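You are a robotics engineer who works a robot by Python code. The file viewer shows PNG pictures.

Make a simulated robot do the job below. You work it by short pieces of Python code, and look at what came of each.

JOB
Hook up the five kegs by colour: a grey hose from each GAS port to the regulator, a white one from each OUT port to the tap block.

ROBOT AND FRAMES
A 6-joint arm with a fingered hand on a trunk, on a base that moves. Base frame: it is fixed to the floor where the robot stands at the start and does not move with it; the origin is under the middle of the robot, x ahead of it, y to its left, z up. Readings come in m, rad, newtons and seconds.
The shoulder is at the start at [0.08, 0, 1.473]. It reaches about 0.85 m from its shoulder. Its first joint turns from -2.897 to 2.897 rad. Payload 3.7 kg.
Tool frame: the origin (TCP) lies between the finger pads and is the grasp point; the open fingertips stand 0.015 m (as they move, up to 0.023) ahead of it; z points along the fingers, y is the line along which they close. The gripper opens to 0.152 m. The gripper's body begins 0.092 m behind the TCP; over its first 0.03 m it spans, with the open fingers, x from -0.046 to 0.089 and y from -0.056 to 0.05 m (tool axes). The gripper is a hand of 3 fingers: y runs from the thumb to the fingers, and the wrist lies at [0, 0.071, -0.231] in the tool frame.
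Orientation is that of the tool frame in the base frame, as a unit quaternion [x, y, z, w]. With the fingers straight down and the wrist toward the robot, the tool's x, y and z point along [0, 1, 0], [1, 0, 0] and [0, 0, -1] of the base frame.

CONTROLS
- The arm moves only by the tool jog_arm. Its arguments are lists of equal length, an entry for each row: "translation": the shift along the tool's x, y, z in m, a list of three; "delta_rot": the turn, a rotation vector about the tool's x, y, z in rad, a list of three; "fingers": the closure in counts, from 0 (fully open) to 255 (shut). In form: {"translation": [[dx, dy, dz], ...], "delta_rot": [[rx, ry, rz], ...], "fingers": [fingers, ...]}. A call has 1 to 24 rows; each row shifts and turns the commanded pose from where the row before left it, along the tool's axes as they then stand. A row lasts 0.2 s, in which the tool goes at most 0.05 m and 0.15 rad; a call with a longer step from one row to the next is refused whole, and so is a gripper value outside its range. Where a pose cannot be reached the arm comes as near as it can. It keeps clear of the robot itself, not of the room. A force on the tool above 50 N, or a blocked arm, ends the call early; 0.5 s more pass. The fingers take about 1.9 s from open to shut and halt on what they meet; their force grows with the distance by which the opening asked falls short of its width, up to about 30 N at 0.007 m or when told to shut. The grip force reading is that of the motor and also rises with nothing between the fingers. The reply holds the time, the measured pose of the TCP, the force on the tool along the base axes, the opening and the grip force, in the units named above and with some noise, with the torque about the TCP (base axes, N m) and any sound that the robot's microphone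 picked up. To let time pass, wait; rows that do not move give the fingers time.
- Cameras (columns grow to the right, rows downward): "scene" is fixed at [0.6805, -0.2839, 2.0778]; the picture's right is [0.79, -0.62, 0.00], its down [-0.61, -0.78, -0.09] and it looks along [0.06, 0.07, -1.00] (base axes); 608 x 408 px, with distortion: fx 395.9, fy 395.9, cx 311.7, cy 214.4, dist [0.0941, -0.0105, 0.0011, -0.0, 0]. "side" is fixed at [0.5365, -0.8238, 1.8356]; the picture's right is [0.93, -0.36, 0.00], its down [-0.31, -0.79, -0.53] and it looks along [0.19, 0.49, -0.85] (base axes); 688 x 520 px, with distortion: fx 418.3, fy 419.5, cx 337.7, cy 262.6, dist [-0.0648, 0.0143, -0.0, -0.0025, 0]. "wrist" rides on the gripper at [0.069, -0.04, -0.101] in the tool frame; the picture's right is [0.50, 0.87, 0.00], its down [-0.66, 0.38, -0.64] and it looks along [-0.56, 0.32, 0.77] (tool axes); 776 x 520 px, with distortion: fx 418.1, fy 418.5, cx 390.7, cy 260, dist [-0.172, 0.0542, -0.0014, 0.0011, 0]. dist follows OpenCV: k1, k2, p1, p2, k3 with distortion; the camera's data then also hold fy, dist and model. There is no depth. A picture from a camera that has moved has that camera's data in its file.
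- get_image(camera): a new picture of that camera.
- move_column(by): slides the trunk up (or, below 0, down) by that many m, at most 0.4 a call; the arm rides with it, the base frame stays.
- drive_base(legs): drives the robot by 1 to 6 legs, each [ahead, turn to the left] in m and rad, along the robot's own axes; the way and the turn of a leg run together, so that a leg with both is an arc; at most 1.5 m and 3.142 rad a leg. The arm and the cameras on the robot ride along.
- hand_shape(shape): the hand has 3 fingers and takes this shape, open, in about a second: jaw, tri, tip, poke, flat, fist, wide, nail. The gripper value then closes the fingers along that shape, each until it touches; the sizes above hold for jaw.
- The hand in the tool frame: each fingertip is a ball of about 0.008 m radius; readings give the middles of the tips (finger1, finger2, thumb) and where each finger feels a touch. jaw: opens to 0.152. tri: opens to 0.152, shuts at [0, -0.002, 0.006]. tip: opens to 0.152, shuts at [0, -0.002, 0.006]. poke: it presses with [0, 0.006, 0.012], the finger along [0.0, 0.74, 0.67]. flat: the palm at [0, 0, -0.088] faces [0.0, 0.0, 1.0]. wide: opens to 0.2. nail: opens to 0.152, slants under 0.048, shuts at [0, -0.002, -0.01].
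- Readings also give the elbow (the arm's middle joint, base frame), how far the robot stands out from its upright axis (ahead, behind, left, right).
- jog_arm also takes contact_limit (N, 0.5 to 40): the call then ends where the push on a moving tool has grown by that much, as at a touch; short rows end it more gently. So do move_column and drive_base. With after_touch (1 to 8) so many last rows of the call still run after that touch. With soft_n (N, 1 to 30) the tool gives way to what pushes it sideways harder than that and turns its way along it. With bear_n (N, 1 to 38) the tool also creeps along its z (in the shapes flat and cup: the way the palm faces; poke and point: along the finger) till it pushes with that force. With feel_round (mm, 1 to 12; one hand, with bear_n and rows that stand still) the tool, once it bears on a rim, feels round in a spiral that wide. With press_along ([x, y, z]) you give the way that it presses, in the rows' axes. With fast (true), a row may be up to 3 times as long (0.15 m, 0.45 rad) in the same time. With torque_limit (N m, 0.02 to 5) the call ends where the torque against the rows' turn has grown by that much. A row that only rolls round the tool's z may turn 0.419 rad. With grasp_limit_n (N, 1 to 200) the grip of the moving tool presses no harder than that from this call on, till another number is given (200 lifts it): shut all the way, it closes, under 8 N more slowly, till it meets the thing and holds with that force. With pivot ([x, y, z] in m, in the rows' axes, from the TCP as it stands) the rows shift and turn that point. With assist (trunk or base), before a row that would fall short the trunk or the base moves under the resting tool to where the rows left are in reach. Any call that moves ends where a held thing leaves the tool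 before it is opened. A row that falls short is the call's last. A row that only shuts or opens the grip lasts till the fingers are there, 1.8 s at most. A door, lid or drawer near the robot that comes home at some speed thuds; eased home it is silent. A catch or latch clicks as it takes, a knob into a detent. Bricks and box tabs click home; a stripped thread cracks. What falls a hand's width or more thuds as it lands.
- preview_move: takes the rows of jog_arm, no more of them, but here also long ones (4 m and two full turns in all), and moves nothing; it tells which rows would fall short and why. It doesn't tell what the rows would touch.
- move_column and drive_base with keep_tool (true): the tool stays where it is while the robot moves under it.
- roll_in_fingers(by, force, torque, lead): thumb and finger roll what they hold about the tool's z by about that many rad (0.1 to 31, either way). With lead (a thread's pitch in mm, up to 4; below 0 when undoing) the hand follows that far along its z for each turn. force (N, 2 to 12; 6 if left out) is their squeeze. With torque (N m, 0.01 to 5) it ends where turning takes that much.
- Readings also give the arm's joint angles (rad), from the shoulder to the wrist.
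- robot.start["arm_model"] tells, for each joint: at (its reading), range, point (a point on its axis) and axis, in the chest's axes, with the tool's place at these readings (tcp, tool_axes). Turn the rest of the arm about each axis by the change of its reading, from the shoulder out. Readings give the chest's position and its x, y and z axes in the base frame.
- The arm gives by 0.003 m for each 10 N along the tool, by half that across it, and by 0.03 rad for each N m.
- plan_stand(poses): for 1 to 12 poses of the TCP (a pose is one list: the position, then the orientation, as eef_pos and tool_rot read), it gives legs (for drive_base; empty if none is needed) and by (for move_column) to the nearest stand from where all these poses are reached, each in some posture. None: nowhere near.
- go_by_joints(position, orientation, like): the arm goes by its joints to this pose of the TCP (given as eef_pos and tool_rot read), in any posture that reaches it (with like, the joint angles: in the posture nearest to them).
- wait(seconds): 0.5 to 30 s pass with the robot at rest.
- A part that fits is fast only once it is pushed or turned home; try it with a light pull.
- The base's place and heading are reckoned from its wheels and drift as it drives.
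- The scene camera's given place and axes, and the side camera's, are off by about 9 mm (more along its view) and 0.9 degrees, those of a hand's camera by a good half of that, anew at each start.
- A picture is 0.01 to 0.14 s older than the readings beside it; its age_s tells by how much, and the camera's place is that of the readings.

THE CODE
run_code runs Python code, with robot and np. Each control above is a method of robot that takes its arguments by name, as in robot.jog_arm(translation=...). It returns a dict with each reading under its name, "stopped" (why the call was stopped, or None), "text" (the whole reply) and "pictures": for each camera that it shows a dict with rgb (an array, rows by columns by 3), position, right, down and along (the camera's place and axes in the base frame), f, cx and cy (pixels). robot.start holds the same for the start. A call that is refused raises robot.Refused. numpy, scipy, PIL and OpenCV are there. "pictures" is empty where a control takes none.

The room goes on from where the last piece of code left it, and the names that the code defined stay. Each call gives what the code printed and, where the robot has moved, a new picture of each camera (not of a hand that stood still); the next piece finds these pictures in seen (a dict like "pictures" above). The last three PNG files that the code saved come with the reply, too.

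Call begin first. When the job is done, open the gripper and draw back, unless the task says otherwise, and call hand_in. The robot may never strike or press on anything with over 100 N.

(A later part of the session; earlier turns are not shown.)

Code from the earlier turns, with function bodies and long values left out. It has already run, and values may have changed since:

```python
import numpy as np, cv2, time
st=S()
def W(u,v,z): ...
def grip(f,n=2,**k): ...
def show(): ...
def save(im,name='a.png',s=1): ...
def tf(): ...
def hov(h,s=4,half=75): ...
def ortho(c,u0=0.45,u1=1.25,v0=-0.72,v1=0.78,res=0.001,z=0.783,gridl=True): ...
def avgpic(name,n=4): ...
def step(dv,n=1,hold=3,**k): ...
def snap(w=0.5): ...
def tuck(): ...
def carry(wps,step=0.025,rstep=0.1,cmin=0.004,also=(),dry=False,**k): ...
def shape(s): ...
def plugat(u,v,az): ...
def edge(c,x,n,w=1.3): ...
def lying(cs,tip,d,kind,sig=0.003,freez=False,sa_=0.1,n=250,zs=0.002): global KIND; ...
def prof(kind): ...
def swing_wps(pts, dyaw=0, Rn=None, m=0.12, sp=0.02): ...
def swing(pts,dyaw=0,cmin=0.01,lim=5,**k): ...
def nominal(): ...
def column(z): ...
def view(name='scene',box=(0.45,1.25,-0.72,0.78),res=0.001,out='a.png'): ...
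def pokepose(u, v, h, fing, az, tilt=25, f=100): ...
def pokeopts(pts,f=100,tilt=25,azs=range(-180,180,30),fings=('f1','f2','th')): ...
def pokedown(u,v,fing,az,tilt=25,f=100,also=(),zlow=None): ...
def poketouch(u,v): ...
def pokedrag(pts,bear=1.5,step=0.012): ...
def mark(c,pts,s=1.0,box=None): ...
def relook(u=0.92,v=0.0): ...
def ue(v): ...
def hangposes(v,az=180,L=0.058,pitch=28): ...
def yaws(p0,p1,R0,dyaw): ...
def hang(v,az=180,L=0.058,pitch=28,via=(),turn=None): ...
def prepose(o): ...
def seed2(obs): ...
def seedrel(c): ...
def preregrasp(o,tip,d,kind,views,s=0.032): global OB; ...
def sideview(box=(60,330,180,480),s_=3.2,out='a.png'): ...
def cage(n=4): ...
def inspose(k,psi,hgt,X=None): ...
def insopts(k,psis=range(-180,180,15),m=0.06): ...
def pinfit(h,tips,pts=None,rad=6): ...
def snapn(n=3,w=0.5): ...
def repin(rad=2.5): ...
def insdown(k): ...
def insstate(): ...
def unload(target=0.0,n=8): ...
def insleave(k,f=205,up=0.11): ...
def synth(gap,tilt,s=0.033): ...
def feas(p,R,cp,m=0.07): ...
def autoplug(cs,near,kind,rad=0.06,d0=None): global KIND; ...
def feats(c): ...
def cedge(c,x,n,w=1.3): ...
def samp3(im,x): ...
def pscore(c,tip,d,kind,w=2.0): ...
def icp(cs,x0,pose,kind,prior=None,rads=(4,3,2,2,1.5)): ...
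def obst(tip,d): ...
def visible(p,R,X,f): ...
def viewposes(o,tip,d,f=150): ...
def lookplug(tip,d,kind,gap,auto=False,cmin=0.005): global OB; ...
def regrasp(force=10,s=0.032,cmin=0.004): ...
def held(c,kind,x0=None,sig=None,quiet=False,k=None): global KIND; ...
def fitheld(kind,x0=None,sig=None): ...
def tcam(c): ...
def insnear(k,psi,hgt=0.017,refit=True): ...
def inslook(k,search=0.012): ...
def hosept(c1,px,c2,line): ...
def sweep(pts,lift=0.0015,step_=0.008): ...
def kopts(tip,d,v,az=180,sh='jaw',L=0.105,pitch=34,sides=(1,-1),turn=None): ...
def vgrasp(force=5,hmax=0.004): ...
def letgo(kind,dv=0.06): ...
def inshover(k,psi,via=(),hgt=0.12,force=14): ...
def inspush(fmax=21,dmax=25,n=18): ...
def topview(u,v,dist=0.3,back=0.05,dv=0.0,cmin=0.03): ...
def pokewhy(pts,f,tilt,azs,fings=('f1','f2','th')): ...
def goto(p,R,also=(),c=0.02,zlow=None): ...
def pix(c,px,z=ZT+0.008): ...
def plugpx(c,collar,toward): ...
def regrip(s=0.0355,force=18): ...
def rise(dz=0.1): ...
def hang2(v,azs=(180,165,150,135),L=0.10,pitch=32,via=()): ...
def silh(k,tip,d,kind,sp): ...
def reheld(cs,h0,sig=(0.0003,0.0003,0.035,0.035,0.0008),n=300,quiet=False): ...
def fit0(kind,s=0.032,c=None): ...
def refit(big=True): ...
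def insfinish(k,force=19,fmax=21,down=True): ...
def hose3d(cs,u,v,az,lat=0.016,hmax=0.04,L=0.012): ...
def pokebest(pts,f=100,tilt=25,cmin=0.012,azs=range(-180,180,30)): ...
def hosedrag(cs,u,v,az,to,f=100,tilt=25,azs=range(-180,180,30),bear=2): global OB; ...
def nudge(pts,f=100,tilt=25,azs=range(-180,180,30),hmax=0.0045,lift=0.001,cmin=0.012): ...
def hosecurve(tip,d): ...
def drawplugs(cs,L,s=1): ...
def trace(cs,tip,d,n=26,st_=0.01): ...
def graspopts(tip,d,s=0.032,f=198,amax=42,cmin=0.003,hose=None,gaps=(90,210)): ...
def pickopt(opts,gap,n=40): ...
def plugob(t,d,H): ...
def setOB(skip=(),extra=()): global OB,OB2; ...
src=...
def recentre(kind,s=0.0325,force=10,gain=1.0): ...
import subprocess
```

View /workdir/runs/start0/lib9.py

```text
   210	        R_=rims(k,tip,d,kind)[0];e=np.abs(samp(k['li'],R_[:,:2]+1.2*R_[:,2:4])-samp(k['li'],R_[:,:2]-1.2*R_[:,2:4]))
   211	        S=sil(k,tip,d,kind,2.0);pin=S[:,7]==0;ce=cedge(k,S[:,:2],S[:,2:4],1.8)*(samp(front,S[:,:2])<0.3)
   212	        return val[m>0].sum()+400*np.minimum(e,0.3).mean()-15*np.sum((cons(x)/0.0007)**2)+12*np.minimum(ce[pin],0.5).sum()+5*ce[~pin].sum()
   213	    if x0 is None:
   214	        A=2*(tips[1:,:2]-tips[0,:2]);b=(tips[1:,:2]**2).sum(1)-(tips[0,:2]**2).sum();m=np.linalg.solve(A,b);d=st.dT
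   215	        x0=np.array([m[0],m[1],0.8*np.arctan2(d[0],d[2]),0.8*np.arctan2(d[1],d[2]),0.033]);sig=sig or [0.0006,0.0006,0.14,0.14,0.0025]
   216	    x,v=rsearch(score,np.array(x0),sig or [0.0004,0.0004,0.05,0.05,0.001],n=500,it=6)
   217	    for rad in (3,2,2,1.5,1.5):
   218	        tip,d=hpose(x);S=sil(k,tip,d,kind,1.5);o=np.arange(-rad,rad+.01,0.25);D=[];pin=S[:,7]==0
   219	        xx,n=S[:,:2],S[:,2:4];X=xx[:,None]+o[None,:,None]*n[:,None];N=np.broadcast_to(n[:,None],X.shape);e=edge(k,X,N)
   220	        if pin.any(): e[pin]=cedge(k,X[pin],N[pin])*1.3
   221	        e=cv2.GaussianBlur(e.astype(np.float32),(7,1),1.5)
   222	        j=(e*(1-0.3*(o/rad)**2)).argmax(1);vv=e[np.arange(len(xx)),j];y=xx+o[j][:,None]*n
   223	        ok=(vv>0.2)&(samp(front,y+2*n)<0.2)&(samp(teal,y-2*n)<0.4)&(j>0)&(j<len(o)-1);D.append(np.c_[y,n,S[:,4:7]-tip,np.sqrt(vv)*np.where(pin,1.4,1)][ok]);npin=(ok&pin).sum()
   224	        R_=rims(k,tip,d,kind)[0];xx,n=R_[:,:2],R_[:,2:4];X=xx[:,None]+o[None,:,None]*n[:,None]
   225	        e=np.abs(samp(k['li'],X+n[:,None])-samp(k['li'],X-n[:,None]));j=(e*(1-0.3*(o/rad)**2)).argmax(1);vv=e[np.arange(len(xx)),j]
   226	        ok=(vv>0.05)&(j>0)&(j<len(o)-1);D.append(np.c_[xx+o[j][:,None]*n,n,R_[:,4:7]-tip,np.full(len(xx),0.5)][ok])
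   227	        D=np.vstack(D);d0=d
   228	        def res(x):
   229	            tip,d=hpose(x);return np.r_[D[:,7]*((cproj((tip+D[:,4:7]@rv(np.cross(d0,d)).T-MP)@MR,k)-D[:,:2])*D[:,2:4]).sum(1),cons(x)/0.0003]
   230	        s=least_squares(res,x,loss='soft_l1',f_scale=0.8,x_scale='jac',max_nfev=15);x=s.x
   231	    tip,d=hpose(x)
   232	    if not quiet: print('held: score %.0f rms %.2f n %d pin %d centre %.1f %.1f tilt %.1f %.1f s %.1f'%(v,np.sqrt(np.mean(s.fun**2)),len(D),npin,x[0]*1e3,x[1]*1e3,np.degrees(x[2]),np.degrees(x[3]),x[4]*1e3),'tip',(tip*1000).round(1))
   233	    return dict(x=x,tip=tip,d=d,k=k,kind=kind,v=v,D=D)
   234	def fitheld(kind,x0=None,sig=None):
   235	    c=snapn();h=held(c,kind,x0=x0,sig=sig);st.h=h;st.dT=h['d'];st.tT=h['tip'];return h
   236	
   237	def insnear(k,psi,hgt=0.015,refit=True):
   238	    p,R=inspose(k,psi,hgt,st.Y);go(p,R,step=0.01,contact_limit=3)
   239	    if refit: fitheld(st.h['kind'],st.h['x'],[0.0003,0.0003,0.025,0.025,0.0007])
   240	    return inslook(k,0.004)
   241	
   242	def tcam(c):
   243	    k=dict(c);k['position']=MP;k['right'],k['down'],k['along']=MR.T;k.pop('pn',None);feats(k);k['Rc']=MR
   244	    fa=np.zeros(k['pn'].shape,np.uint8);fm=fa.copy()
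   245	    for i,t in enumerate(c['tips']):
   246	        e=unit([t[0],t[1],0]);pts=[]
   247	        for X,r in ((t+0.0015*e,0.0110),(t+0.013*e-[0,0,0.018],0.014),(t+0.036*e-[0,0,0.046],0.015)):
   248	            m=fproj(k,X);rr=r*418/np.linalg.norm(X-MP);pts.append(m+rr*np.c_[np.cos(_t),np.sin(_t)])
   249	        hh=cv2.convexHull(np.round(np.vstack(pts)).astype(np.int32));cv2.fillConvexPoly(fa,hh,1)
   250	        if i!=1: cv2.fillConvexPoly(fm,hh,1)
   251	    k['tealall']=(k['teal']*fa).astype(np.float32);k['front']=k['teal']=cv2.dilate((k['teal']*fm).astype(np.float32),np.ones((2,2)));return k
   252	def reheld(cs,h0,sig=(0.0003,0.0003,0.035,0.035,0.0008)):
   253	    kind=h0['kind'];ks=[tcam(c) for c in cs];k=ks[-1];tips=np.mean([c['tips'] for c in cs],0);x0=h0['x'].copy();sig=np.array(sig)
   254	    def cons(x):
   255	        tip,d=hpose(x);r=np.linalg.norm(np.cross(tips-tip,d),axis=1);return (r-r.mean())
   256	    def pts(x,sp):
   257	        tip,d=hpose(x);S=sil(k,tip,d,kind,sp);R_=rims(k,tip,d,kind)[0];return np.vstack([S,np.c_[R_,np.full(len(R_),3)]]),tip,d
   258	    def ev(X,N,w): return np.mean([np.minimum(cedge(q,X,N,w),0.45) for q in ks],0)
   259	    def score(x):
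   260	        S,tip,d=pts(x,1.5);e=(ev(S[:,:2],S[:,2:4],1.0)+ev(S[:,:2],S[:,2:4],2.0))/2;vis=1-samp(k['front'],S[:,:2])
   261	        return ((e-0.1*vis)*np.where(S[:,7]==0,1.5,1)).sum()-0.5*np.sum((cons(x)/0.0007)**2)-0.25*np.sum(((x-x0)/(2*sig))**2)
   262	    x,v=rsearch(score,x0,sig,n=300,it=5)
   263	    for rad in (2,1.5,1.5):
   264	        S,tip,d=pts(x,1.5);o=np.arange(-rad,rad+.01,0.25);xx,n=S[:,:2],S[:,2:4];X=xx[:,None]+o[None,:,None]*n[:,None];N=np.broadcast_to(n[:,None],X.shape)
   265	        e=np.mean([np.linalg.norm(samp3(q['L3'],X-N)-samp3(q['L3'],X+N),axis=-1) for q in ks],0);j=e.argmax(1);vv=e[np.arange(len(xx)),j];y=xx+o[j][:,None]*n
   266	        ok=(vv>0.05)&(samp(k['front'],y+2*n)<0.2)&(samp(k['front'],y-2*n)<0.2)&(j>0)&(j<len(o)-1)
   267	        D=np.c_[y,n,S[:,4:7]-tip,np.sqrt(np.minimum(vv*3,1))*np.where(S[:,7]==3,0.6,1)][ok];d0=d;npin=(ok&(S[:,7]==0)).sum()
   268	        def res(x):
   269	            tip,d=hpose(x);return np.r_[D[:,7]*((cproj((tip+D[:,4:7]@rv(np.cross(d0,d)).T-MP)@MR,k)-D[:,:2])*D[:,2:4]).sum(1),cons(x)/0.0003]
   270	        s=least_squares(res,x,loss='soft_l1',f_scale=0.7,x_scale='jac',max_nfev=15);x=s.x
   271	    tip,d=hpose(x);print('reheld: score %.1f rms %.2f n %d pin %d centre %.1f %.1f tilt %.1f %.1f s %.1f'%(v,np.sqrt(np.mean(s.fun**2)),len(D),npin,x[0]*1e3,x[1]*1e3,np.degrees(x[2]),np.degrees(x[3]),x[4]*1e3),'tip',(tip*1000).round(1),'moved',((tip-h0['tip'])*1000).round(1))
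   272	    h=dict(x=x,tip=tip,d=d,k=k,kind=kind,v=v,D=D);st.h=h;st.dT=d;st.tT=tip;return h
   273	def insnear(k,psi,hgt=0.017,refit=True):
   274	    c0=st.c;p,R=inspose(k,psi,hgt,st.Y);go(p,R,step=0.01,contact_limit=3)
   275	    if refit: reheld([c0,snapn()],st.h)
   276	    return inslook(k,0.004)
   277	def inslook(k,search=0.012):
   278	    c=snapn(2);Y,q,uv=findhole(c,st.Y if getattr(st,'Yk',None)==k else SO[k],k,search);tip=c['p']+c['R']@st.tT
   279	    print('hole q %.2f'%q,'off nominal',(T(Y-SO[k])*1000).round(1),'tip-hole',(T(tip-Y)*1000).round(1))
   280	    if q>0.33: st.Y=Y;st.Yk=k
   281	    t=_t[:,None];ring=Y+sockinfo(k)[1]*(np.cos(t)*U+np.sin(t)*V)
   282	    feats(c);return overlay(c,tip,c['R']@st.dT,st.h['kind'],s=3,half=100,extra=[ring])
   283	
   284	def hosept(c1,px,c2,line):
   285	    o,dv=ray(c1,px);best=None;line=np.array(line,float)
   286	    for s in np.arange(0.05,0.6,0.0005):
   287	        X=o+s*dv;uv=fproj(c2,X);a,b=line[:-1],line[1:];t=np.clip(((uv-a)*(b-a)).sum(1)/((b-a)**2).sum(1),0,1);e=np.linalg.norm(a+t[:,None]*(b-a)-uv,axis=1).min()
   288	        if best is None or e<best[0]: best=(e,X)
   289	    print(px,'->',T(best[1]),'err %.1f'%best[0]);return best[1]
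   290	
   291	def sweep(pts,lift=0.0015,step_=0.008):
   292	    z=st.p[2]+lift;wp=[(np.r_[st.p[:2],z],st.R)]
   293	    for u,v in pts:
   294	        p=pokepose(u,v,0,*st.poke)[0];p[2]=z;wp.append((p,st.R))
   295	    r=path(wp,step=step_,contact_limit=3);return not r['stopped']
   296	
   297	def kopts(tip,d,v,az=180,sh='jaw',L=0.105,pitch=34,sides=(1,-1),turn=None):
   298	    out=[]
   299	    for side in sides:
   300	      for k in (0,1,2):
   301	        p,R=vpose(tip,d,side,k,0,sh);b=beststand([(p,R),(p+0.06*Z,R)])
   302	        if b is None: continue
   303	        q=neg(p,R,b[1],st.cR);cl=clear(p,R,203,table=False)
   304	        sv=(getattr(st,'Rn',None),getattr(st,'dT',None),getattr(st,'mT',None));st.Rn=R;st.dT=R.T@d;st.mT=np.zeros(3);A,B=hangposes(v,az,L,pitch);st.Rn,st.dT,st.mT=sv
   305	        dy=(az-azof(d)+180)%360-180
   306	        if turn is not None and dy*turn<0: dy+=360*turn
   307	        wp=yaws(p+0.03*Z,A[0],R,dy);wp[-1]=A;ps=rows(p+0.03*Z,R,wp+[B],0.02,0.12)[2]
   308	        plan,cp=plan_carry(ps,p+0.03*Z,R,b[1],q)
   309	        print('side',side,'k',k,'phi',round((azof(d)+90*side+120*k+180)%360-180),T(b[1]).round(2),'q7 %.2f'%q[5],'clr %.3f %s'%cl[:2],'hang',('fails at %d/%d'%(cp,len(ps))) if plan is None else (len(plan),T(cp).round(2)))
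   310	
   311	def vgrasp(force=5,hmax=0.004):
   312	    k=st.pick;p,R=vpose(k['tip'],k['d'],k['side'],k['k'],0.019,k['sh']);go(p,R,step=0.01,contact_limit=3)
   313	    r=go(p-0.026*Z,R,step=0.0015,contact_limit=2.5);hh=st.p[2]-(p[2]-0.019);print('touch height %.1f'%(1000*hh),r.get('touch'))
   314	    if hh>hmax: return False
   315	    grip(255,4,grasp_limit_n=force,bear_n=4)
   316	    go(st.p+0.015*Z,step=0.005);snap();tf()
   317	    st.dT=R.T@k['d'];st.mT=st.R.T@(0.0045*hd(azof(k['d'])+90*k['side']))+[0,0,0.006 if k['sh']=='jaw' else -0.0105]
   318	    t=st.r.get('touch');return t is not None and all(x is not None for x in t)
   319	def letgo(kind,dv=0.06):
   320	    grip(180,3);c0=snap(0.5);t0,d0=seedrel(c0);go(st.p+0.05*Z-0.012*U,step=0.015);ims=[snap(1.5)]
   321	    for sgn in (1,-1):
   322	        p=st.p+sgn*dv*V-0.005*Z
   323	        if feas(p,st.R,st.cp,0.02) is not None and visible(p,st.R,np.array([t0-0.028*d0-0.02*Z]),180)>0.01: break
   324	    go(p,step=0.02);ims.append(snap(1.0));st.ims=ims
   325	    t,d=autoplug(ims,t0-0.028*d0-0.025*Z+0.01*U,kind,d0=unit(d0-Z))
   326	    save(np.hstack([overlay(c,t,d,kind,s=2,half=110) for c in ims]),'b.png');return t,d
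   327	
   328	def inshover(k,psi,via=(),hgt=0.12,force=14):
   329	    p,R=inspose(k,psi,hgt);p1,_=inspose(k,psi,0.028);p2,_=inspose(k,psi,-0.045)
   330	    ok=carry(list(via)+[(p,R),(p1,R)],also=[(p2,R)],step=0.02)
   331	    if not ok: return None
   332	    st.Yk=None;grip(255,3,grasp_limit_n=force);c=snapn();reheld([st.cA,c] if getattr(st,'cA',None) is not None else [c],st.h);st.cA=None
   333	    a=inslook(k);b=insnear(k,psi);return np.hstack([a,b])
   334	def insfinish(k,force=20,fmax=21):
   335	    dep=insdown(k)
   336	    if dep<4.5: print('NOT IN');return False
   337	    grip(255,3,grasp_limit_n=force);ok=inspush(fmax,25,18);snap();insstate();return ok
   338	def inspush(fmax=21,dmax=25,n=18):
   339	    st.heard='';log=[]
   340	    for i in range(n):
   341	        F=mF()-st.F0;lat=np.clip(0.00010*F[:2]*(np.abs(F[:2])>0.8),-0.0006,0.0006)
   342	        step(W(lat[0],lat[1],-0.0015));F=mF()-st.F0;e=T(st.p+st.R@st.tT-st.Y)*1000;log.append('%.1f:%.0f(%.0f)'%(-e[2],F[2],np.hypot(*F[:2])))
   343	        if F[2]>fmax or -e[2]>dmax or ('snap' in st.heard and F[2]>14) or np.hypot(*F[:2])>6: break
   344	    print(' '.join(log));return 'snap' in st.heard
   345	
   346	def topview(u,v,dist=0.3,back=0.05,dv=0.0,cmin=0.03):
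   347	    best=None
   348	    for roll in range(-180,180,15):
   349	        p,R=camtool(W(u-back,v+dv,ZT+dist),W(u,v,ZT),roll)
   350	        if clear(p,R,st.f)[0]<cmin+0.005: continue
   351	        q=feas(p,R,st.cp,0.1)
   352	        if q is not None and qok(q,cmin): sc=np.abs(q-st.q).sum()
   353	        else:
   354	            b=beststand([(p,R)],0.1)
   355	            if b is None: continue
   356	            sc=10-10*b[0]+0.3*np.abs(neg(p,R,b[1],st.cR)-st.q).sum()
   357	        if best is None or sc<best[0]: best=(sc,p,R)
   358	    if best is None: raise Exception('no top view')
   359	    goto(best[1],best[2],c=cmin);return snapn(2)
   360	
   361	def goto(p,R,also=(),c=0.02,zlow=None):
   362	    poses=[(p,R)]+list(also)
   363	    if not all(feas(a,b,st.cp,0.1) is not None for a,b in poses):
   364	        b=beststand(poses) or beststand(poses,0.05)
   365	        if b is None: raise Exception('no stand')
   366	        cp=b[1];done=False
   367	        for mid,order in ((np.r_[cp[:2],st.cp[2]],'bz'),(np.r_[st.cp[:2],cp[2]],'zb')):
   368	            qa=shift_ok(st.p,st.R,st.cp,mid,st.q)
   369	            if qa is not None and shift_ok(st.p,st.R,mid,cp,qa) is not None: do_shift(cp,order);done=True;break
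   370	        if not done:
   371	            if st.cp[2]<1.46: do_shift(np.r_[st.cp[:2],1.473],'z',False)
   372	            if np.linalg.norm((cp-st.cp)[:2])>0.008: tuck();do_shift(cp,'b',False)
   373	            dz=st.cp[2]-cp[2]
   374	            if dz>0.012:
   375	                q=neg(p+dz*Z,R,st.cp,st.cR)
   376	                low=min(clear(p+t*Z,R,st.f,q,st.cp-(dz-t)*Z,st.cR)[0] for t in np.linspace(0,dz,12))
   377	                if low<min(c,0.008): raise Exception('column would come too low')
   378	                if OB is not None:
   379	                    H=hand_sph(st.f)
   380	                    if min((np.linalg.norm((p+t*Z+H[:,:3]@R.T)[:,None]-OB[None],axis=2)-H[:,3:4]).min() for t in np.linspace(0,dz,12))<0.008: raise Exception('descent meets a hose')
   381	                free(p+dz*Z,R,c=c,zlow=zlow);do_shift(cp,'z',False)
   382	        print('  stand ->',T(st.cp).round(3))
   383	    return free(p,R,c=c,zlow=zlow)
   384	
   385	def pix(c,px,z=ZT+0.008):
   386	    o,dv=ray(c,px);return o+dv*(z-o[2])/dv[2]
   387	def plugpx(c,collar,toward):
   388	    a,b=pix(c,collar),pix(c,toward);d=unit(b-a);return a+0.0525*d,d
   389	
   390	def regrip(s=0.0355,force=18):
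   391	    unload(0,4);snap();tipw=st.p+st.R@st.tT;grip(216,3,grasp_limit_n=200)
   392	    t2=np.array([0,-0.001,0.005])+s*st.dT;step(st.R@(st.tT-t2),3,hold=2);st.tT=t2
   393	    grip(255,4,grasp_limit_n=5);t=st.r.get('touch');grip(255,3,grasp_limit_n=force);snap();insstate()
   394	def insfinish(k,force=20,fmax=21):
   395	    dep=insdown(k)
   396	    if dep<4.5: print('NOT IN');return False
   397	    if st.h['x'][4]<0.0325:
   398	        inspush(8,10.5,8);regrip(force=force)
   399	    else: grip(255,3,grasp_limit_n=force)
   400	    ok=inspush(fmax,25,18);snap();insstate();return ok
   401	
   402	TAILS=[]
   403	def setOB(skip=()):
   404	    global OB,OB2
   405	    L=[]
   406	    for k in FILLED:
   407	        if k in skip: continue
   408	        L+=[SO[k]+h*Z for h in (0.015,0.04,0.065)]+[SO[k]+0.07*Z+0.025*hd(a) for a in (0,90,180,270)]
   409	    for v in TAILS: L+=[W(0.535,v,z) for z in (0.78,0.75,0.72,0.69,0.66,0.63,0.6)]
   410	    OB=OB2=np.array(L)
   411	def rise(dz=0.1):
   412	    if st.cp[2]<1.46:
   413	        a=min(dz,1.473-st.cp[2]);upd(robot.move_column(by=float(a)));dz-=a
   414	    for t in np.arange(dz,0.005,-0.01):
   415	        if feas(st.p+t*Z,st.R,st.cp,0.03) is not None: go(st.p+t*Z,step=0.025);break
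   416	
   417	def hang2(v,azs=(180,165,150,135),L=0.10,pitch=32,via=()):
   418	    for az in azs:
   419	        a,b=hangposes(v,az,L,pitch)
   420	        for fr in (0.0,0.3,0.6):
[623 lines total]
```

View /workdir/runs/start0/lib9.py

```text
   420	        for fr in (0.0,0.3,0.6):
   421	            dy=(az-azof(st.R@st.dT)+180)%360-180;Rm=Rw(Z,dy*fr)@st.R;pm=W(ue(v)+0.0,v,ZT+0.045)
   422	            for pf in (0,0.5):
   423	                Ra=plugR(azof(Rm@st.dT)+0.5*dy*(1-fr),pitch*pf,st.Rn,st.dT)
   424	                wp=[(W(*x),st.R) for x in via]+[(pm,Rm),(a[0]-0.01*Z,Ra),(b[0]+0.012*Z,b[1]),b]
   425	                try: carry(wp,step=0.012,dry=True)
   426	                except Exception as e: continue
   427	                print('hang az',az,fr,pf);ok=carry(wp,step=0.012);tf();return ok
   428	    print('no hang');return False
   429	
   430	def fit0(kind,s=0.032):
   431	    c=snapn();tips=c['tips'];A=2*(tips[1:,:2]-tips[0,:2]);b=(tips[1:,:2]**2).sum(1)-(tips[0,:2]**2).sum();m=np.linalg.solve(A,b);d=st.re['o']['R'].T@st.re['d']
   432	    x0=np.array([m[0],m[1],0.9*np.arctan2(d[0],d[2]),0.9*np.arctan2(d[1],d[2]),s]);t,dd=hpose(x0)
   433	    h=reheld([c],dict(x=x0,tip=t,d=dd,kind=kind),sig=(0.0005,0.0005,0.07,0.07,0.0015));return reheld([c],h)
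   434	def refit(big=True):
   435	    c=snapn();tips=c['tips'];h=dict(st.h);A=2*(tips[1:,:2]-tips[0,:2]);b=(tips[1:,:2]**2).sum(1)-(tips[0,:2]**2).sum();m=np.linalg.solve(A,b);h['x']=h['x'].copy();h['x'][:2]=(m+h['x'][:2])/2
   436	    if big: h=reheld([c],h,sig=(0.0006,0.0006,0.08,0.08,0.0018))
   437	    return reheld([c],h)
   438	
   439	def silh(k,tip,d,kind,sp):
   440	    S=sil(k,tip,d,kind,sp);a,b=frame(d);ci=np.cos(_t)[:,None]*a+np.sin(_t)[:,None]*b;pr=prof(kind)
   441	    X=np.vstack([tip-s*d+r*ci for s,r in pr[1]]);uv=cproj((X-MP)@MR,k);i=cv2.convexHull(uv.astype(np.float32),returnPoints=False)[:,0];h=uv[i];H=X[i]
   442	    if np.sum(h[:,0]*np.roll(h[:,1],-1)-h[:,1]*np.roll(h[:,0],-1))<0: h=h[::-1];H=H[::-1]
   443	    e=np.roll(h,-1,0)-h;E=np.roll(H,-1,0)-H;L=np.linalg.norm(e,axis=1)+1e-9;cs=np.r_[0,np.cumsum(L)]
   444	    t=np.arange(0,cs[-1],sp);j=np.searchsorted(cs,t,'right')-1;f=((t-cs[j])/L[j])[:,None];x=h[j]+f*e[j];Y=H[j]+f*E[j];n=np.stack([e[j,1],-e[j,0]],1)/L[j][:,None]
   445	    ok=(tip-Y)@d<0.0435;B=np.c_[x,n,Y,np.ones(len(x))][ok]
   446	    return np.vstack([S[S[:,7]!=1],B])
   447	def reheld(cs,h0,sig=(0.0003,0.0003,0.035,0.035,0.0008),n=300,quiet=False):
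   448	    kind=h0['kind'];ks=[tcam(c) for c in cs];k=ks[-1];tips=np.mean([c['tips'] for c in cs],0);x0=h0['x'].copy();sig=np.array(sig)
   449	    def cons(x):
   450	        tip,d=hpose(x);r=np.linalg.norm(np.cross(tips-tip,d),axis=1);return (r-r.mean())
   451	    def pts(x,sp):
   452	        tip,d=hpose(x);S=silh(k,tip,d,kind,sp);R_=rims(k,tip,d,kind)[0];return np.vstack([S,np.c_[R_,np.full(len(R_),3)]]),tip,d
   453	    def ev(X,N,w): return np.mean([np.minimum(cedge(q,X,N,w),0.7) for q in ks],0)
   454	    def score(x):
   455	        S,tip,d=pts(x,1.5);X,N=S[:,:2],S[:,2:4];e=(ev(X,N,1.0)+ev(X,N,2.2))/2;vis=1-samp(k['front'],X);pin=S[:,7]==0;body=(S[:,7]==1)|(S[:,7]==2)
   456	        ins=np.mean([samp(q['pn'],X-2.5*N) for q in ks],0);vi=1-samp(k['front'],X-2.5*N)
   457	        e=np.where(pin,np.minimum(e,0.3)*1.3,e)-0.12*vis-np.where(body,0.6*np.clip(0.6-ins,0,1)/0.6*vi*vis,0)
   458	        return e.sum()-0.5*np.sum((cons(x)/0.0007)**2)-0.5*np.sum(((x-x0)/(1.5*sig))**2)
   459	    x,v=rsearch(score,x0,sig,n=n,it=5)
   460	    for rad in (2,1.5,1.5):
   461	        S,tip,d=pts(x,1.5);o=np.arange(-rad,rad+.01,0.25);xx,n_=S[:,:2],S[:,2:4];X=xx[:,None]+o[None,:,None]*n_[:,None];N=np.broadcast_to(n_[:,None],X.shape)
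   462	        e=np.mean([np.linalg.norm(samp3(q['L3'],X-N)-samp3(q['L3'],X+N),axis=-1) for q in ks],0);j=e.argmax(1);vv=e[np.arange(len(xx)),j];y=xx+o[j][:,None]*n_
   463	        ok=(vv>0.05)&(samp(k['front'],y+2*n_)<0.2)&(samp(k['front'],y-2*n_)<0.2)&(j>0)&(j<len(o)-1)
   464	        D=np.c_[y,n_,S[:,4:7]-tip,np.sqrt(np.minimum(vv*3,1))*np.where(S[:,7]==3,0.6,1)][ok];d0=d;npin=(ok&(S[:,7]==0)).sum()
   465	        def res(x):
   466	            tip,d=hpose(x);return np.r_[D[:,7]*((cproj((tip+D[:,4:7]@rv(np.cross(d0,d)).T-MP)@MR,k)-D[:,:2])*D[:,2:4]).sum(1),cons(x)/0.0003]
   467	        s=least_squares(res,x,loss='soft_l1',f_scale=0.7,x_scale='jac',max_nfev=15);x=s.x
   468	    tip,d=hpose(x)
   469	    if not quiet: print('reheld: sc %.1f rms %.2f n %d pin %d centre %.1f %.1f tilt %.1f %.1f s %.1f'%(v,np.sqrt(np.mean(s.fun**2)),len(D),npin,x[0]*1e3,x[1]*1e3,np.degrees(x[2]),np.degrees(x[3]),x[4]*1e3),'moved',((tip-h0['tip'])*1000).round(1))
   470	    h=dict(x=x,tip=tip,d=d,k=k,kind=kind,v=v,D=D);st.h=h;st.dT=d;st.tT=tip;return h
   471	def fit0(kind,s=0.032,c=None):
   472	    c=c or snapn();tips=c['tips'];A=2*(tips[1:,:2]-tips[0,:2]);b=(tips[1:,:2]**2).sum(1)-(tips[0,:2]**2).sum();m=np.linalg.solve(A,b);d=st.re['o']['R'].T@st.re['d']
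   473	    x0=np.array([m[0],m[1],0.8*np.arctan2(d[0],d[2]),0.8*np.arctan2(d[1],d[2]),s]);t,dd=hpose(x0)
   474	    h=reheld([c],dict(x=x0,tip=t,d=dd,kind=kind),sig=(0.0005,0.0005,0.08,0.08,0.0017),n=700,quiet=True);return reheld([c],h)
   475	def refit(big=True):
   476	    c=snapn();tips=c['tips'];h=dict(st.h);A=2*(tips[1:,:2]-tips[0,:2]);b=(tips[1:,:2]**2).sum(1)-(tips[0,:2]**2).sum();m=np.linalg.solve(A,b);h['x']=h['x'].copy();h['x'][:2]=(m+h['x'][:2])/2
   477	    if big: h=reheld([c],h,sig=(0.0006,0.0006,0.09,0.09,0.0018),n=700,quiet=True)
   478	    return reheld([c],h)
   479	
   480	def insfinish(k,force=19,fmax=21,down=True):
   481	    if down:
   482	        dep=insdown(k)
   483	        if dep<3.2: print('NOT IN');return False
   484	    if st.h['x'][4]<0.0325:
   485	        inspush(8,10.5,8);regrip(force=force)
   486	    else: grip(255,3,grasp_limit_n=force)
   487	    ok=inspush(fmax,25,20);snap();insstate();return ok
   488	
   489	def hose3d(cs,u,v,az,lat=0.016,hmax=0.04,L=0.012):
   490	    best=(-9,);ts=np.linspace(-L,L,9)[:,None]
   491	    for c in cs: feats(c)
   492	    for da in (-15,0,15):
   493	      for sl in (-0.2,0,0.2):
   494	        a=hd(az+da)+sl*Z;n=hd(az+da+90);O,H=np.meshgrid(np.arange(-lat,lat+1e-6,0.0007),np.arange(0.003,hmax,0.001));C=W(u,v,ZT)+O[...,None]*n+H[...,None]*Z;X=C[:,:,None]+ts*a;sc=0
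   495	        for c in cs:
   496	            e=unit(np.cross(a,C.mean((0,1))-c['position']));m=c['pn']*(1-c['teal'])
   497	            f=lambda o:samp(m,cproj((X+o*e-c['position'])@c['Rc'],c))
   498	            sc=sc+((f(0)+f(0.0018)+f(-0.0018))/3-(f(0.0048)+f(-0.0048))/2).mean(-1)/len(cs)
   499	        i,j=np.unravel_index(sc.argmax(),sc.shape)
   500	        if sc[i,j]>best[0]: best=(sc[i,j],C[i,j],az+da)
   501	    print('hose3d score %.2f'%best[0],T(best[1]),'az',best[2]);return best[0],T(best[1])
   502	def pokebest(pts,f=100,tilt=25,cmin=0.012,azs=range(-180,180,30)):
   503	    out=[];H=hand_sph(f)
   504	    for fing in ('f1','f2','th'):
   505	        for az in azs:
   506	            L=[pokepose(u,v,0,fing,az,tilt,f) for u,v in pts];ps=rows(*L[0],L[1:],0.02)[2]+L[:1];cl=min(clear(p+0.002*Z,R,f,table=False)[0] for p,R in ps)
   507	            if cl<cmin: continue
   508	            if OB is not None and min((np.linalg.norm((p+H[7:,:3]@R.T)[:,None]-OB[OB[:,2]>0.8][None],axis=2)-H[7:,3:4]).min() for p,R in ps)<0.012: continue
   509	            b=beststand([(L[0][0]+0.06*Z,L[0][1])]+L)
   510	            if b is not None: out.append((b[0]+min(cl,0.04)-0.03*np.abs(neg(*L[0],b[1],st.cR)-st.q).sum(),fing,az))
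   511	    o=max(out);print('poke',o);return o[1],o[2]
   512	def hosedrag(cs,u,v,az,to,f=100,tilt=25,azs=range(-180,180,30),bear=2):
   513	    global OB
   514	    fing,a=pokebest([(u,v)]+list(to),f,tilt,azs=azs);shape('jaw');grip(f,grasp_limit_n=200);st.poke=(fing,a,tilt,f)
   515	    p,R=pokepose(u,v,0.075,*st.poke);goto(p,R,also=[pokepose(x,y,0,*st.poke) for x,y in [(u,v)]+list(to)],c=0.008);c=snap()
   516	    sc,X=hose3d(list(cs)+[c],u,v,az)
   517	    if sc<0.5: return False
   518	    p,R=pokepose(X[0],X[1],max(0.03,X[2]-ZT+0.01),*st.poke);go(p,R,step=0.015);snap();go(p,R)
   519	    hh=poketouch(X[0],X[1]);ok=hh>0.0035
   520	    if ok: pokedrag(to,bear=bear,step=0.008)
   521	    go(st.p+0.05*Z,step=0.012);return ok
   522	
   523	def nudge(pts,f=100,tilt=25,azs=range(-180,180,30),hmax=0.0045,lift=0.001,cmin=0.012):
   524	    fing,a=pokebest(pts,f,tilt,cmin,azs=azs);c=pokedown(*pts[0],fing,a,tilt,f,also=pts[1:]);im=mark(c,pts[:1])
   525	    hh=poketouch(*pts[0]);ok=hh<hmax
   526	    if ok: ok=sweep(pts[1:],lift)
   527	    go(st.p+0.06*Z,step=0.012,contact_limit=4);snap();return ok,im
   528	
   529	def trace(cs,tip,d,n=22,st_=0.01):
   530	    for c in cs: feats(c)
   531	    P=[tip-0.052*d];a=-d;rng=np.random.default_rng(1);ts=np.array([0.004,0.008,0.012,0.016,0.02])[:,None]
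   532	    for i in range(n):
   533	        e1,e2=frame(a);g=np.arange(-0.7,0.71,0.05);A,B=np.meshgrid(g,g);D=a+A[...,None]*e1+B[...,None]*e2;D/=np.linalg.norm(D,axis=-1)[...,None]
   534	        X=P[-1]+D[:,:,None]*ts;sc=-0.25*(A*A+B*B)
   535	        for c in cs:
   536	            e=unit(np.cross(a,P[-1]-c['position']));f=lambda im,o:samp(im,cproj((X+o*e-c['position'])@c['Rc'],c))
   537	            m=c['pn']*(1-c['teal']);occ=f(c['teal'],0)
   538	            r=(f(m,0)+f(m,0.0018)+f(m,-0.0018))/3-(f(m,0.0048)+f(m,-0.0048))/2+0.4*np.clip(np.abs(f(c['li'],0)-(f(c['li'],0.0048)+f(c['li'],-0.0048))/2),0,0.6)
   539	            sc=sc+(r*(1-occ)+0.4*occ).mean(-1)/len(cs)
   540	        j=np.unravel_index(sc.argmax(),sc.shape);a=D[j];P.append(P[-1]+st_*a)
   541	        if T(P[-1])[0]>ue(T(P[-1])[1])+0.015 and P[-1][2]>ZT-0.01: break
   542	    return np.array(P)
   543	HOSE=None
   544	def hosecurve(tip,d):
   545	    if HOSE is not None:
   546	        H=HOSE[1:]+(tip-0.052*d-HOSE[0]);a=H[-1]-H[-3];a[2]=0;a=unit(unit(a)+0.3*U);e=H[-1].copy();e[2]=max(e[2],ZT+0.004)
   547	        return np.vstack([H,[e+a*x for x in (0.02,0.04,0.06)]])
   548	    b=tip-0.052*d;bt=T(b);h=unit([d[0],d[1],0]);k=max(0.0,(ue(bt[1])-bt[0])/max(0.3,-(h@U)));E=b-h*k;E[2]=ZT+0.004
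   549	    n=np.linalg.norm(E-b)/2.2;t=np.linspace(0.15,1,7)[:,None];P1=b-d*n;P2=E+h*n*0.7
   550	    return np.vstack([(1-t)**3*b+3*t*(1-t)**2*P1+3*t*t*(1-t)*P2+t**3*E,[E-h*x for x in (0.02,0.04,0.06)]])
   551	def drawplugs(cs,L,s=1):
   552	    out=[]
   553	    for c in cs:
   554	        im=cv2.resize((255*(c['rgb']/255.)**0.75).astype(np.uint8),None,fx=s,fy=s)
   555	        for t,d,kind,H in L:
   556	            for x in sil(c,t,d,kind,3)[:,:2]: cv2.circle(im,(int(round(x[0]*s)),int(round(x[1]*s))),1,(255,255,0),-1)
   557	            if H is not None:
   558	                for x in fproj(c,H):
   559	                    if np.isfinite(x).all(): cv2.circle(im,(int(round(x[0]*s)),int(round(x[1]*s))),2,(255,0,255),-1)
   560	        out.append(im)
   561	    return np.hstack(out)
   562	
   563	def trace(cs,tip,d,n=26,st_=0.01):
   564	    for c in cs: feats(c)
   565	    P=[tip-0.052*d];a=-d;ts=np.array([0.004,0.008,0.012,0.016,0.02])[:,None]
   566	    for i in range(n):
   567	        e1,e2=frame(a);g=np.arange(-0.7,0.71,0.05)*(1.5 if i==0 else 1);A,B=np.meshgrid(g,g);D=a+A[...,None]*e1+B[...,None]*e2;D/=np.linalg.norm(D,axis=-1)[...,None]
   568	        X=P[-1]+D[:,:,None]*ts;L=[]
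   569	        for c in cs:
   570	            los=unit(P[-1]-c['position']);e=np.cross(D,los);sn=np.linalg.norm(e,axis=-1);e=(e/sn[...,None])[:,:,None];f=lambda im,o:samp(im,cproj((X+o*e-c['position'])@c['Rc'],c))
   571	            m=c['pn']*(1-c['teal']);occ=f(c['teal'],0)
   572	            r=(f(m,0)+f(m,0.0018)+f(m,-0.0018))/3-(f(m,0.0048)+f(m,-0.0048))/2+0.4*np.clip(np.abs(f(c['li'],0)-(f(c['li'],0.0048)+f(c['li'],-0.0048))/2),0,0.6)
   573	            L.append((r*(1-occ)+0.3*occ).mean(-1)-2*np.clip(0.3-sn,0,1))
   574	        sc=0.5*np.mean(L,0)+0.5*np.min(L,0)-0.2*(A*A+B*B)-(1.0*np.clip(0.3-D[...,2],0,1) if P[-1][2]<ZT-0.025 else 0)-0.6*np.clip(-D@U-0.25,0,1)
   575	        j=np.unravel_index(sc.argmax(),sc.shape);a=D[j];P.append(P[-1]+st_*a)
   576	        if T(P[-1])[0]>ue(T(P[-1])[1])+0.012 and P[-1][2]>ZT-0.012 or P[-1][2]>ZT+0.03: break
   577	    return np.array(P)
   578	def graspopts(tip,d,s=0.032,f=198,amax=42,cmin=0.003,hose=None,gaps=(90,210)):
   579	    hose=hosecurve(tip,d) if hose is None else hose
   580	    out=[];H=hand_sph(f);H2=hand_sph(188);G=tip-s*d;m=hose[np.argmin(np.abs(np.linalg.norm(hose-G,axis=1)-0.11))]-G
   581	    h=unit(hose[-1]-hose[-3]);e=m-(m@d)*d;e1=-unit(e+0.02*unit(h-(h@d)*d+1e-6*U));e2=np.cross(d,e1)
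   582	    ob=None if OB2 is None else OB2[np.linalg.norm(OB2-G,axis=1)<0.3]
   583	    for a1 in range(-5,43,4):
   584	      for a2 in range(-24,25,6):
   585	        z=unit(d-np.tan(np.radians(a1))*e1+np.tan(np.radians(a2))*e2);a=np.degrees(np.arccos(min(1,z@d)))
   586	        if a>amax: continue
   587	        g=unit(-e1-(-e1@z)*z)
   588	        for gap in gaps:
   589	          for ro in range(-45,46,15):
   590	            t=np.radians(gap+ro);x=np.cos(t)*g-np.sin(t)*np.cross(z,g);R=np.array([x,np.cross(z,x),z]).T;p=G-0.0055*z;X=p+H[:,:3]@R.T
   591	            ch=(np.linalg.norm(X[:,None]-hose[None],axis=2)-H[:,3:4]).min()
   592	            if ch<0.006: continue
   593	            c=clear(p,R,f)[0]
   594	            if c<cmin: continue
   595	            o=dict(a=a,gap=gap,ro=ro,a1=a1,a2=a2,c=c,p=p,R=R,co=0.05)
   596	            if ob is not None and len(ob):
   597	                p0=prepose(o)[0];o['co']=min((np.linalg.norm((pp+H2[:,:3]@R.T)[:,None]-ob[None],axis=2)-H2[:,3:4]).min() for pp in (p,(p+p0)/2,p0))
   598	                if o['co']<0.005: continue
   599	            out.append(o)
   600	    out.sort(key=lambda o:max(o['a'],11)+0.08*abs(o['ro'])-200*min(o['c'],0.012)-300*min(o['co'],0.016));return out
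   601	def pickopt(opts,gap,n=40):
   602	    for o in [o for o in opts if o['gap']==gap][:n]:
   603	        b=beststand([prepose(o)[:2],(o['p'],o['R'])],0.08)
   604	        if b is not None:
   605	            print('gap',gap,'a %.0f ro %d gapaz %.0f clr %.1f other %.1f'%(o['a'],o['ro'],azof(prepose(o)[2]),1000*o['c'],1000*o['co']),'stand',T(b[1]).round(2),'q',neg(o['p'],o['R'],b[1],st.cR).round(2));return o
   606	    print('gap',gap,'none')
   607	def plugob(t,d,H):
   608	    a,b=frame(d);return np.vstack([[t-x*d+r for x in (0.005,0.02,0.035) for r in (0.005*a,-0.005*a,0.005*b,-0.005*b)],H])
   609	def setOB(skip=(),extra=()):
   610	    global OB,OB2
   611	    L=[]
   612	    for k in FILLED:
   613	        if k in skip: continue
   614	        L+=[SO[k]+h*Z for h in (0.015,0.04,0.065)]+[SO[k]+0.07*Z+0.025*hd(a) for a in (0,90,180,270)]
   615	    for v in TAILS: L+=[W(0.535,v,z) for z in (0.78,0.75,0.72,0.69,0.66,0.63,0.6)]
   616	    OB=OB2=np.vstack([np.array(L)]+[plugob(t,d,H) for t,d,kd,H in extra])
   617	
   618	def recentre(kind,s=0.0325,force=10,gain=1.0):
   619	    x=st.h['x'];e=gain*np.array([x[0],x[1]+0.0005,0])+(x[4]-s)*st.dT
   620	    grip(200,3,grasp_limit_n=200);step(st.R@e,2,hold=5);snap(1.0);grip(255,4,grasp_limit_n=5);tc=st.r.get('touch')
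   621	    if tc is None or any(x is None for x in tc): print('no grip');return None
   622	    grip(255,4,grasp_limit_n=force);g=cage();fit0(kind,s);nominal();return g
[623 lines total]
```

```python
import inspect
show();tf()
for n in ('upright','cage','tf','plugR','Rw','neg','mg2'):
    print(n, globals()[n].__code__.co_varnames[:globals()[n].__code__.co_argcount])
c=snap()
save(c['rgb'],'c.png')
cs_=avgpic('scene');save(ortho(cs_,0.40,1.25,-0.5,0.75,0.001),'a.png')
save(avgpic('side')['rgb'],'b.png',1.6)
```

```text
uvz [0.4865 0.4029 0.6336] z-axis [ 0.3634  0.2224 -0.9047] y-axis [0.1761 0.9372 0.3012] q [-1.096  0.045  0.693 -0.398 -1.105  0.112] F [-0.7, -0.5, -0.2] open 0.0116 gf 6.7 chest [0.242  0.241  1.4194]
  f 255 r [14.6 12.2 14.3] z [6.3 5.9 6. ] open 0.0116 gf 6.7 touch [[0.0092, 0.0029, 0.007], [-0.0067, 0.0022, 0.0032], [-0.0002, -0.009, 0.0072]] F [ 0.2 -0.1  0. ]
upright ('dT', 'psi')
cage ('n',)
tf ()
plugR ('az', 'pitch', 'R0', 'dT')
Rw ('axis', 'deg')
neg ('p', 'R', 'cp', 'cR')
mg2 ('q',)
at 2189 s; pictures: scene, wrist, side, c.png, a.png, b.png
```

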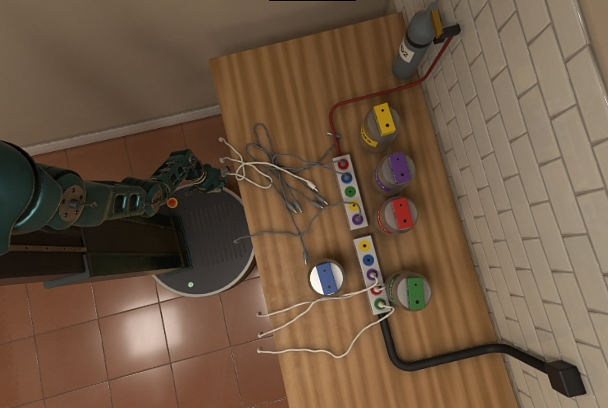

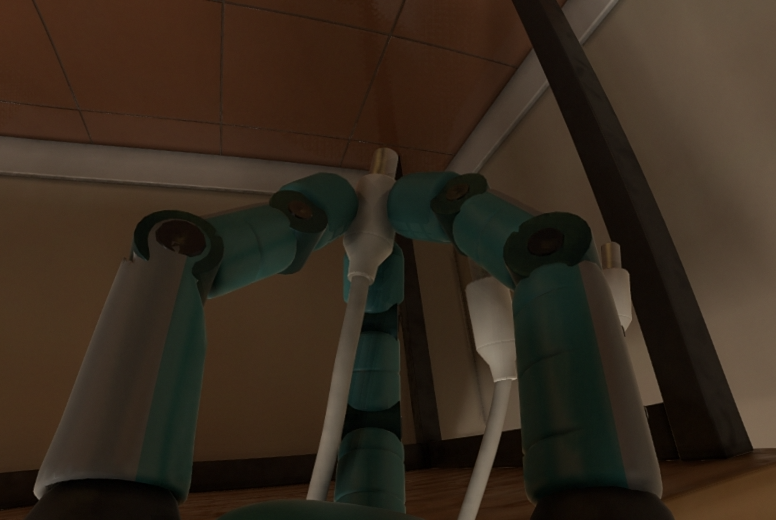

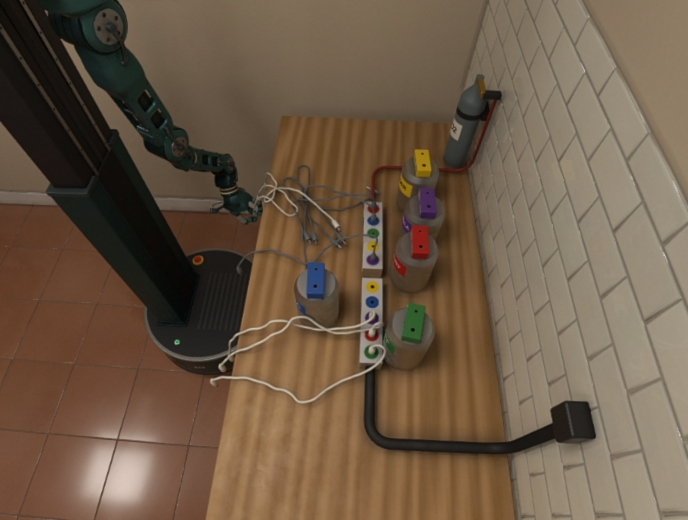

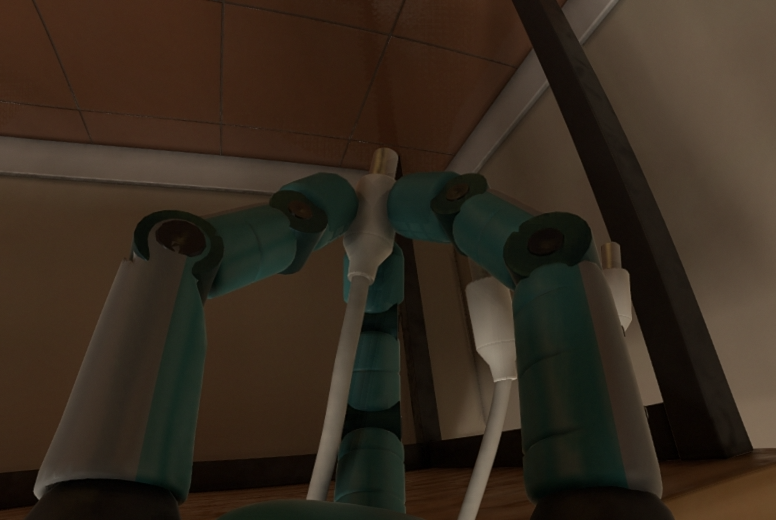

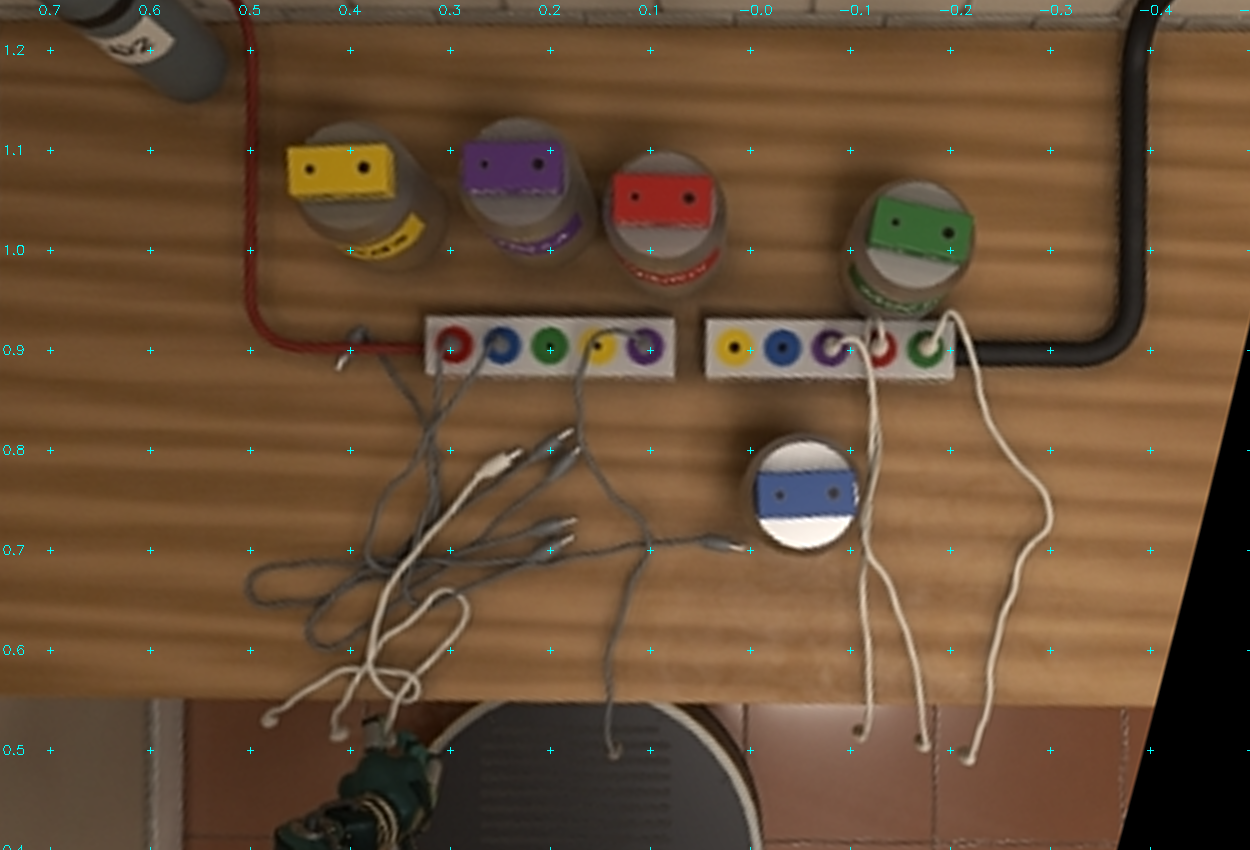

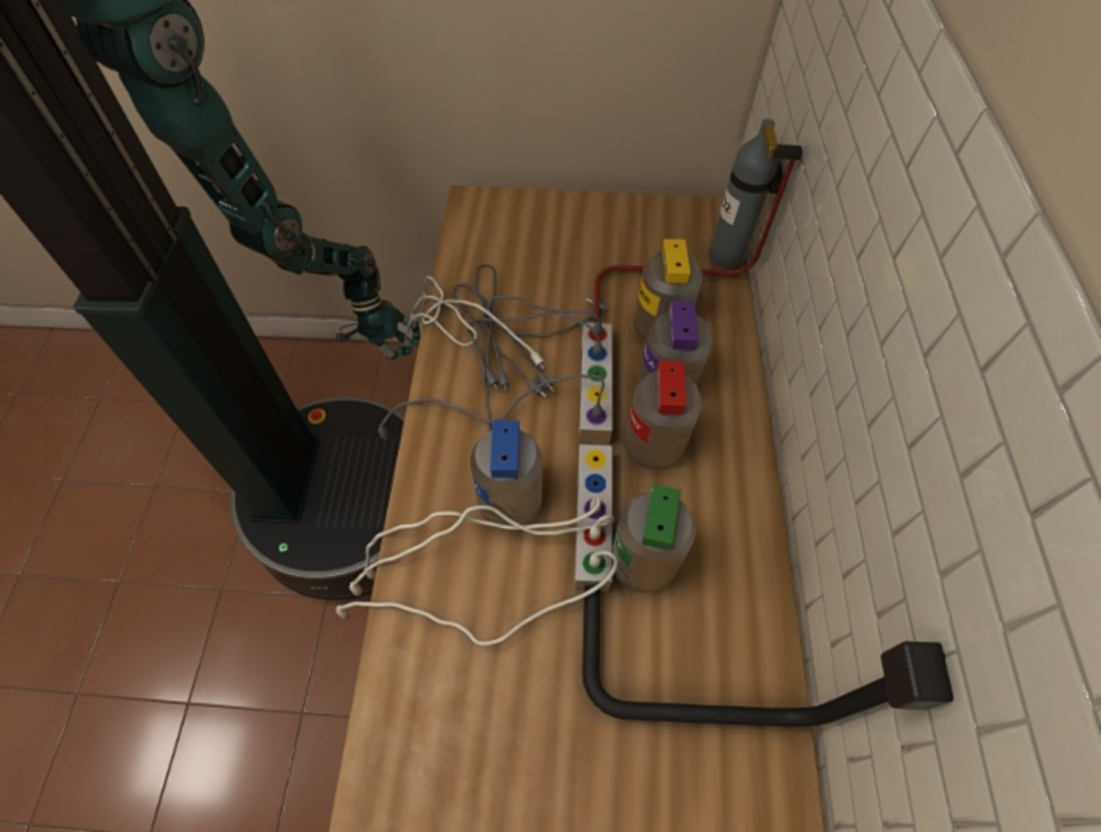

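```python
HOSE=None;setOB()
R=st.R.copy()
ok=carry([(W(0.46,0.392,0.67),R),(W(0.45,0.385,0.76),R),(W(0.46,0.38,0.86),R)],step=0.012,contact_limit=3)
print(ok);show();tf()
save(ortho(avgpic('scene'),0.40,0.95,0.0,0.65,0.0007),'a.png')
save(avgpic('side')['rgb'][120:330,170:420],'b.png',4)
```

```text
stand -> [0.083 0.242 1.371]
  stand -> [0.082 0.241 1.474]
True
uvz [0.4606 0.3803 0.8588] z-axis [ 0.3631  0.2242 -0.9044] y-axis [0.1768 0.9364 0.3031] q [-0.606 -0.065  1.609 -0.468 -1.655 -0.641] F [-0.2, 0.9, -1.3] open 0.0116 gf 7.3 chest [0.0815 0.2412 1.4737]
  f 255 r [13.7 12.6 15.1] z [5.6 6.  7.5] open 0.0116 gf 7.3 touch [[0.0084, 0.0035, 0.0063], [-0.0059, 0.002, 0.0046], [0.0002, -0.0086, 0.0064]] F [-0.5  0.7 -1.3]
at 2208 s; pictures: scene, wrist, side, a.png, b.png
```

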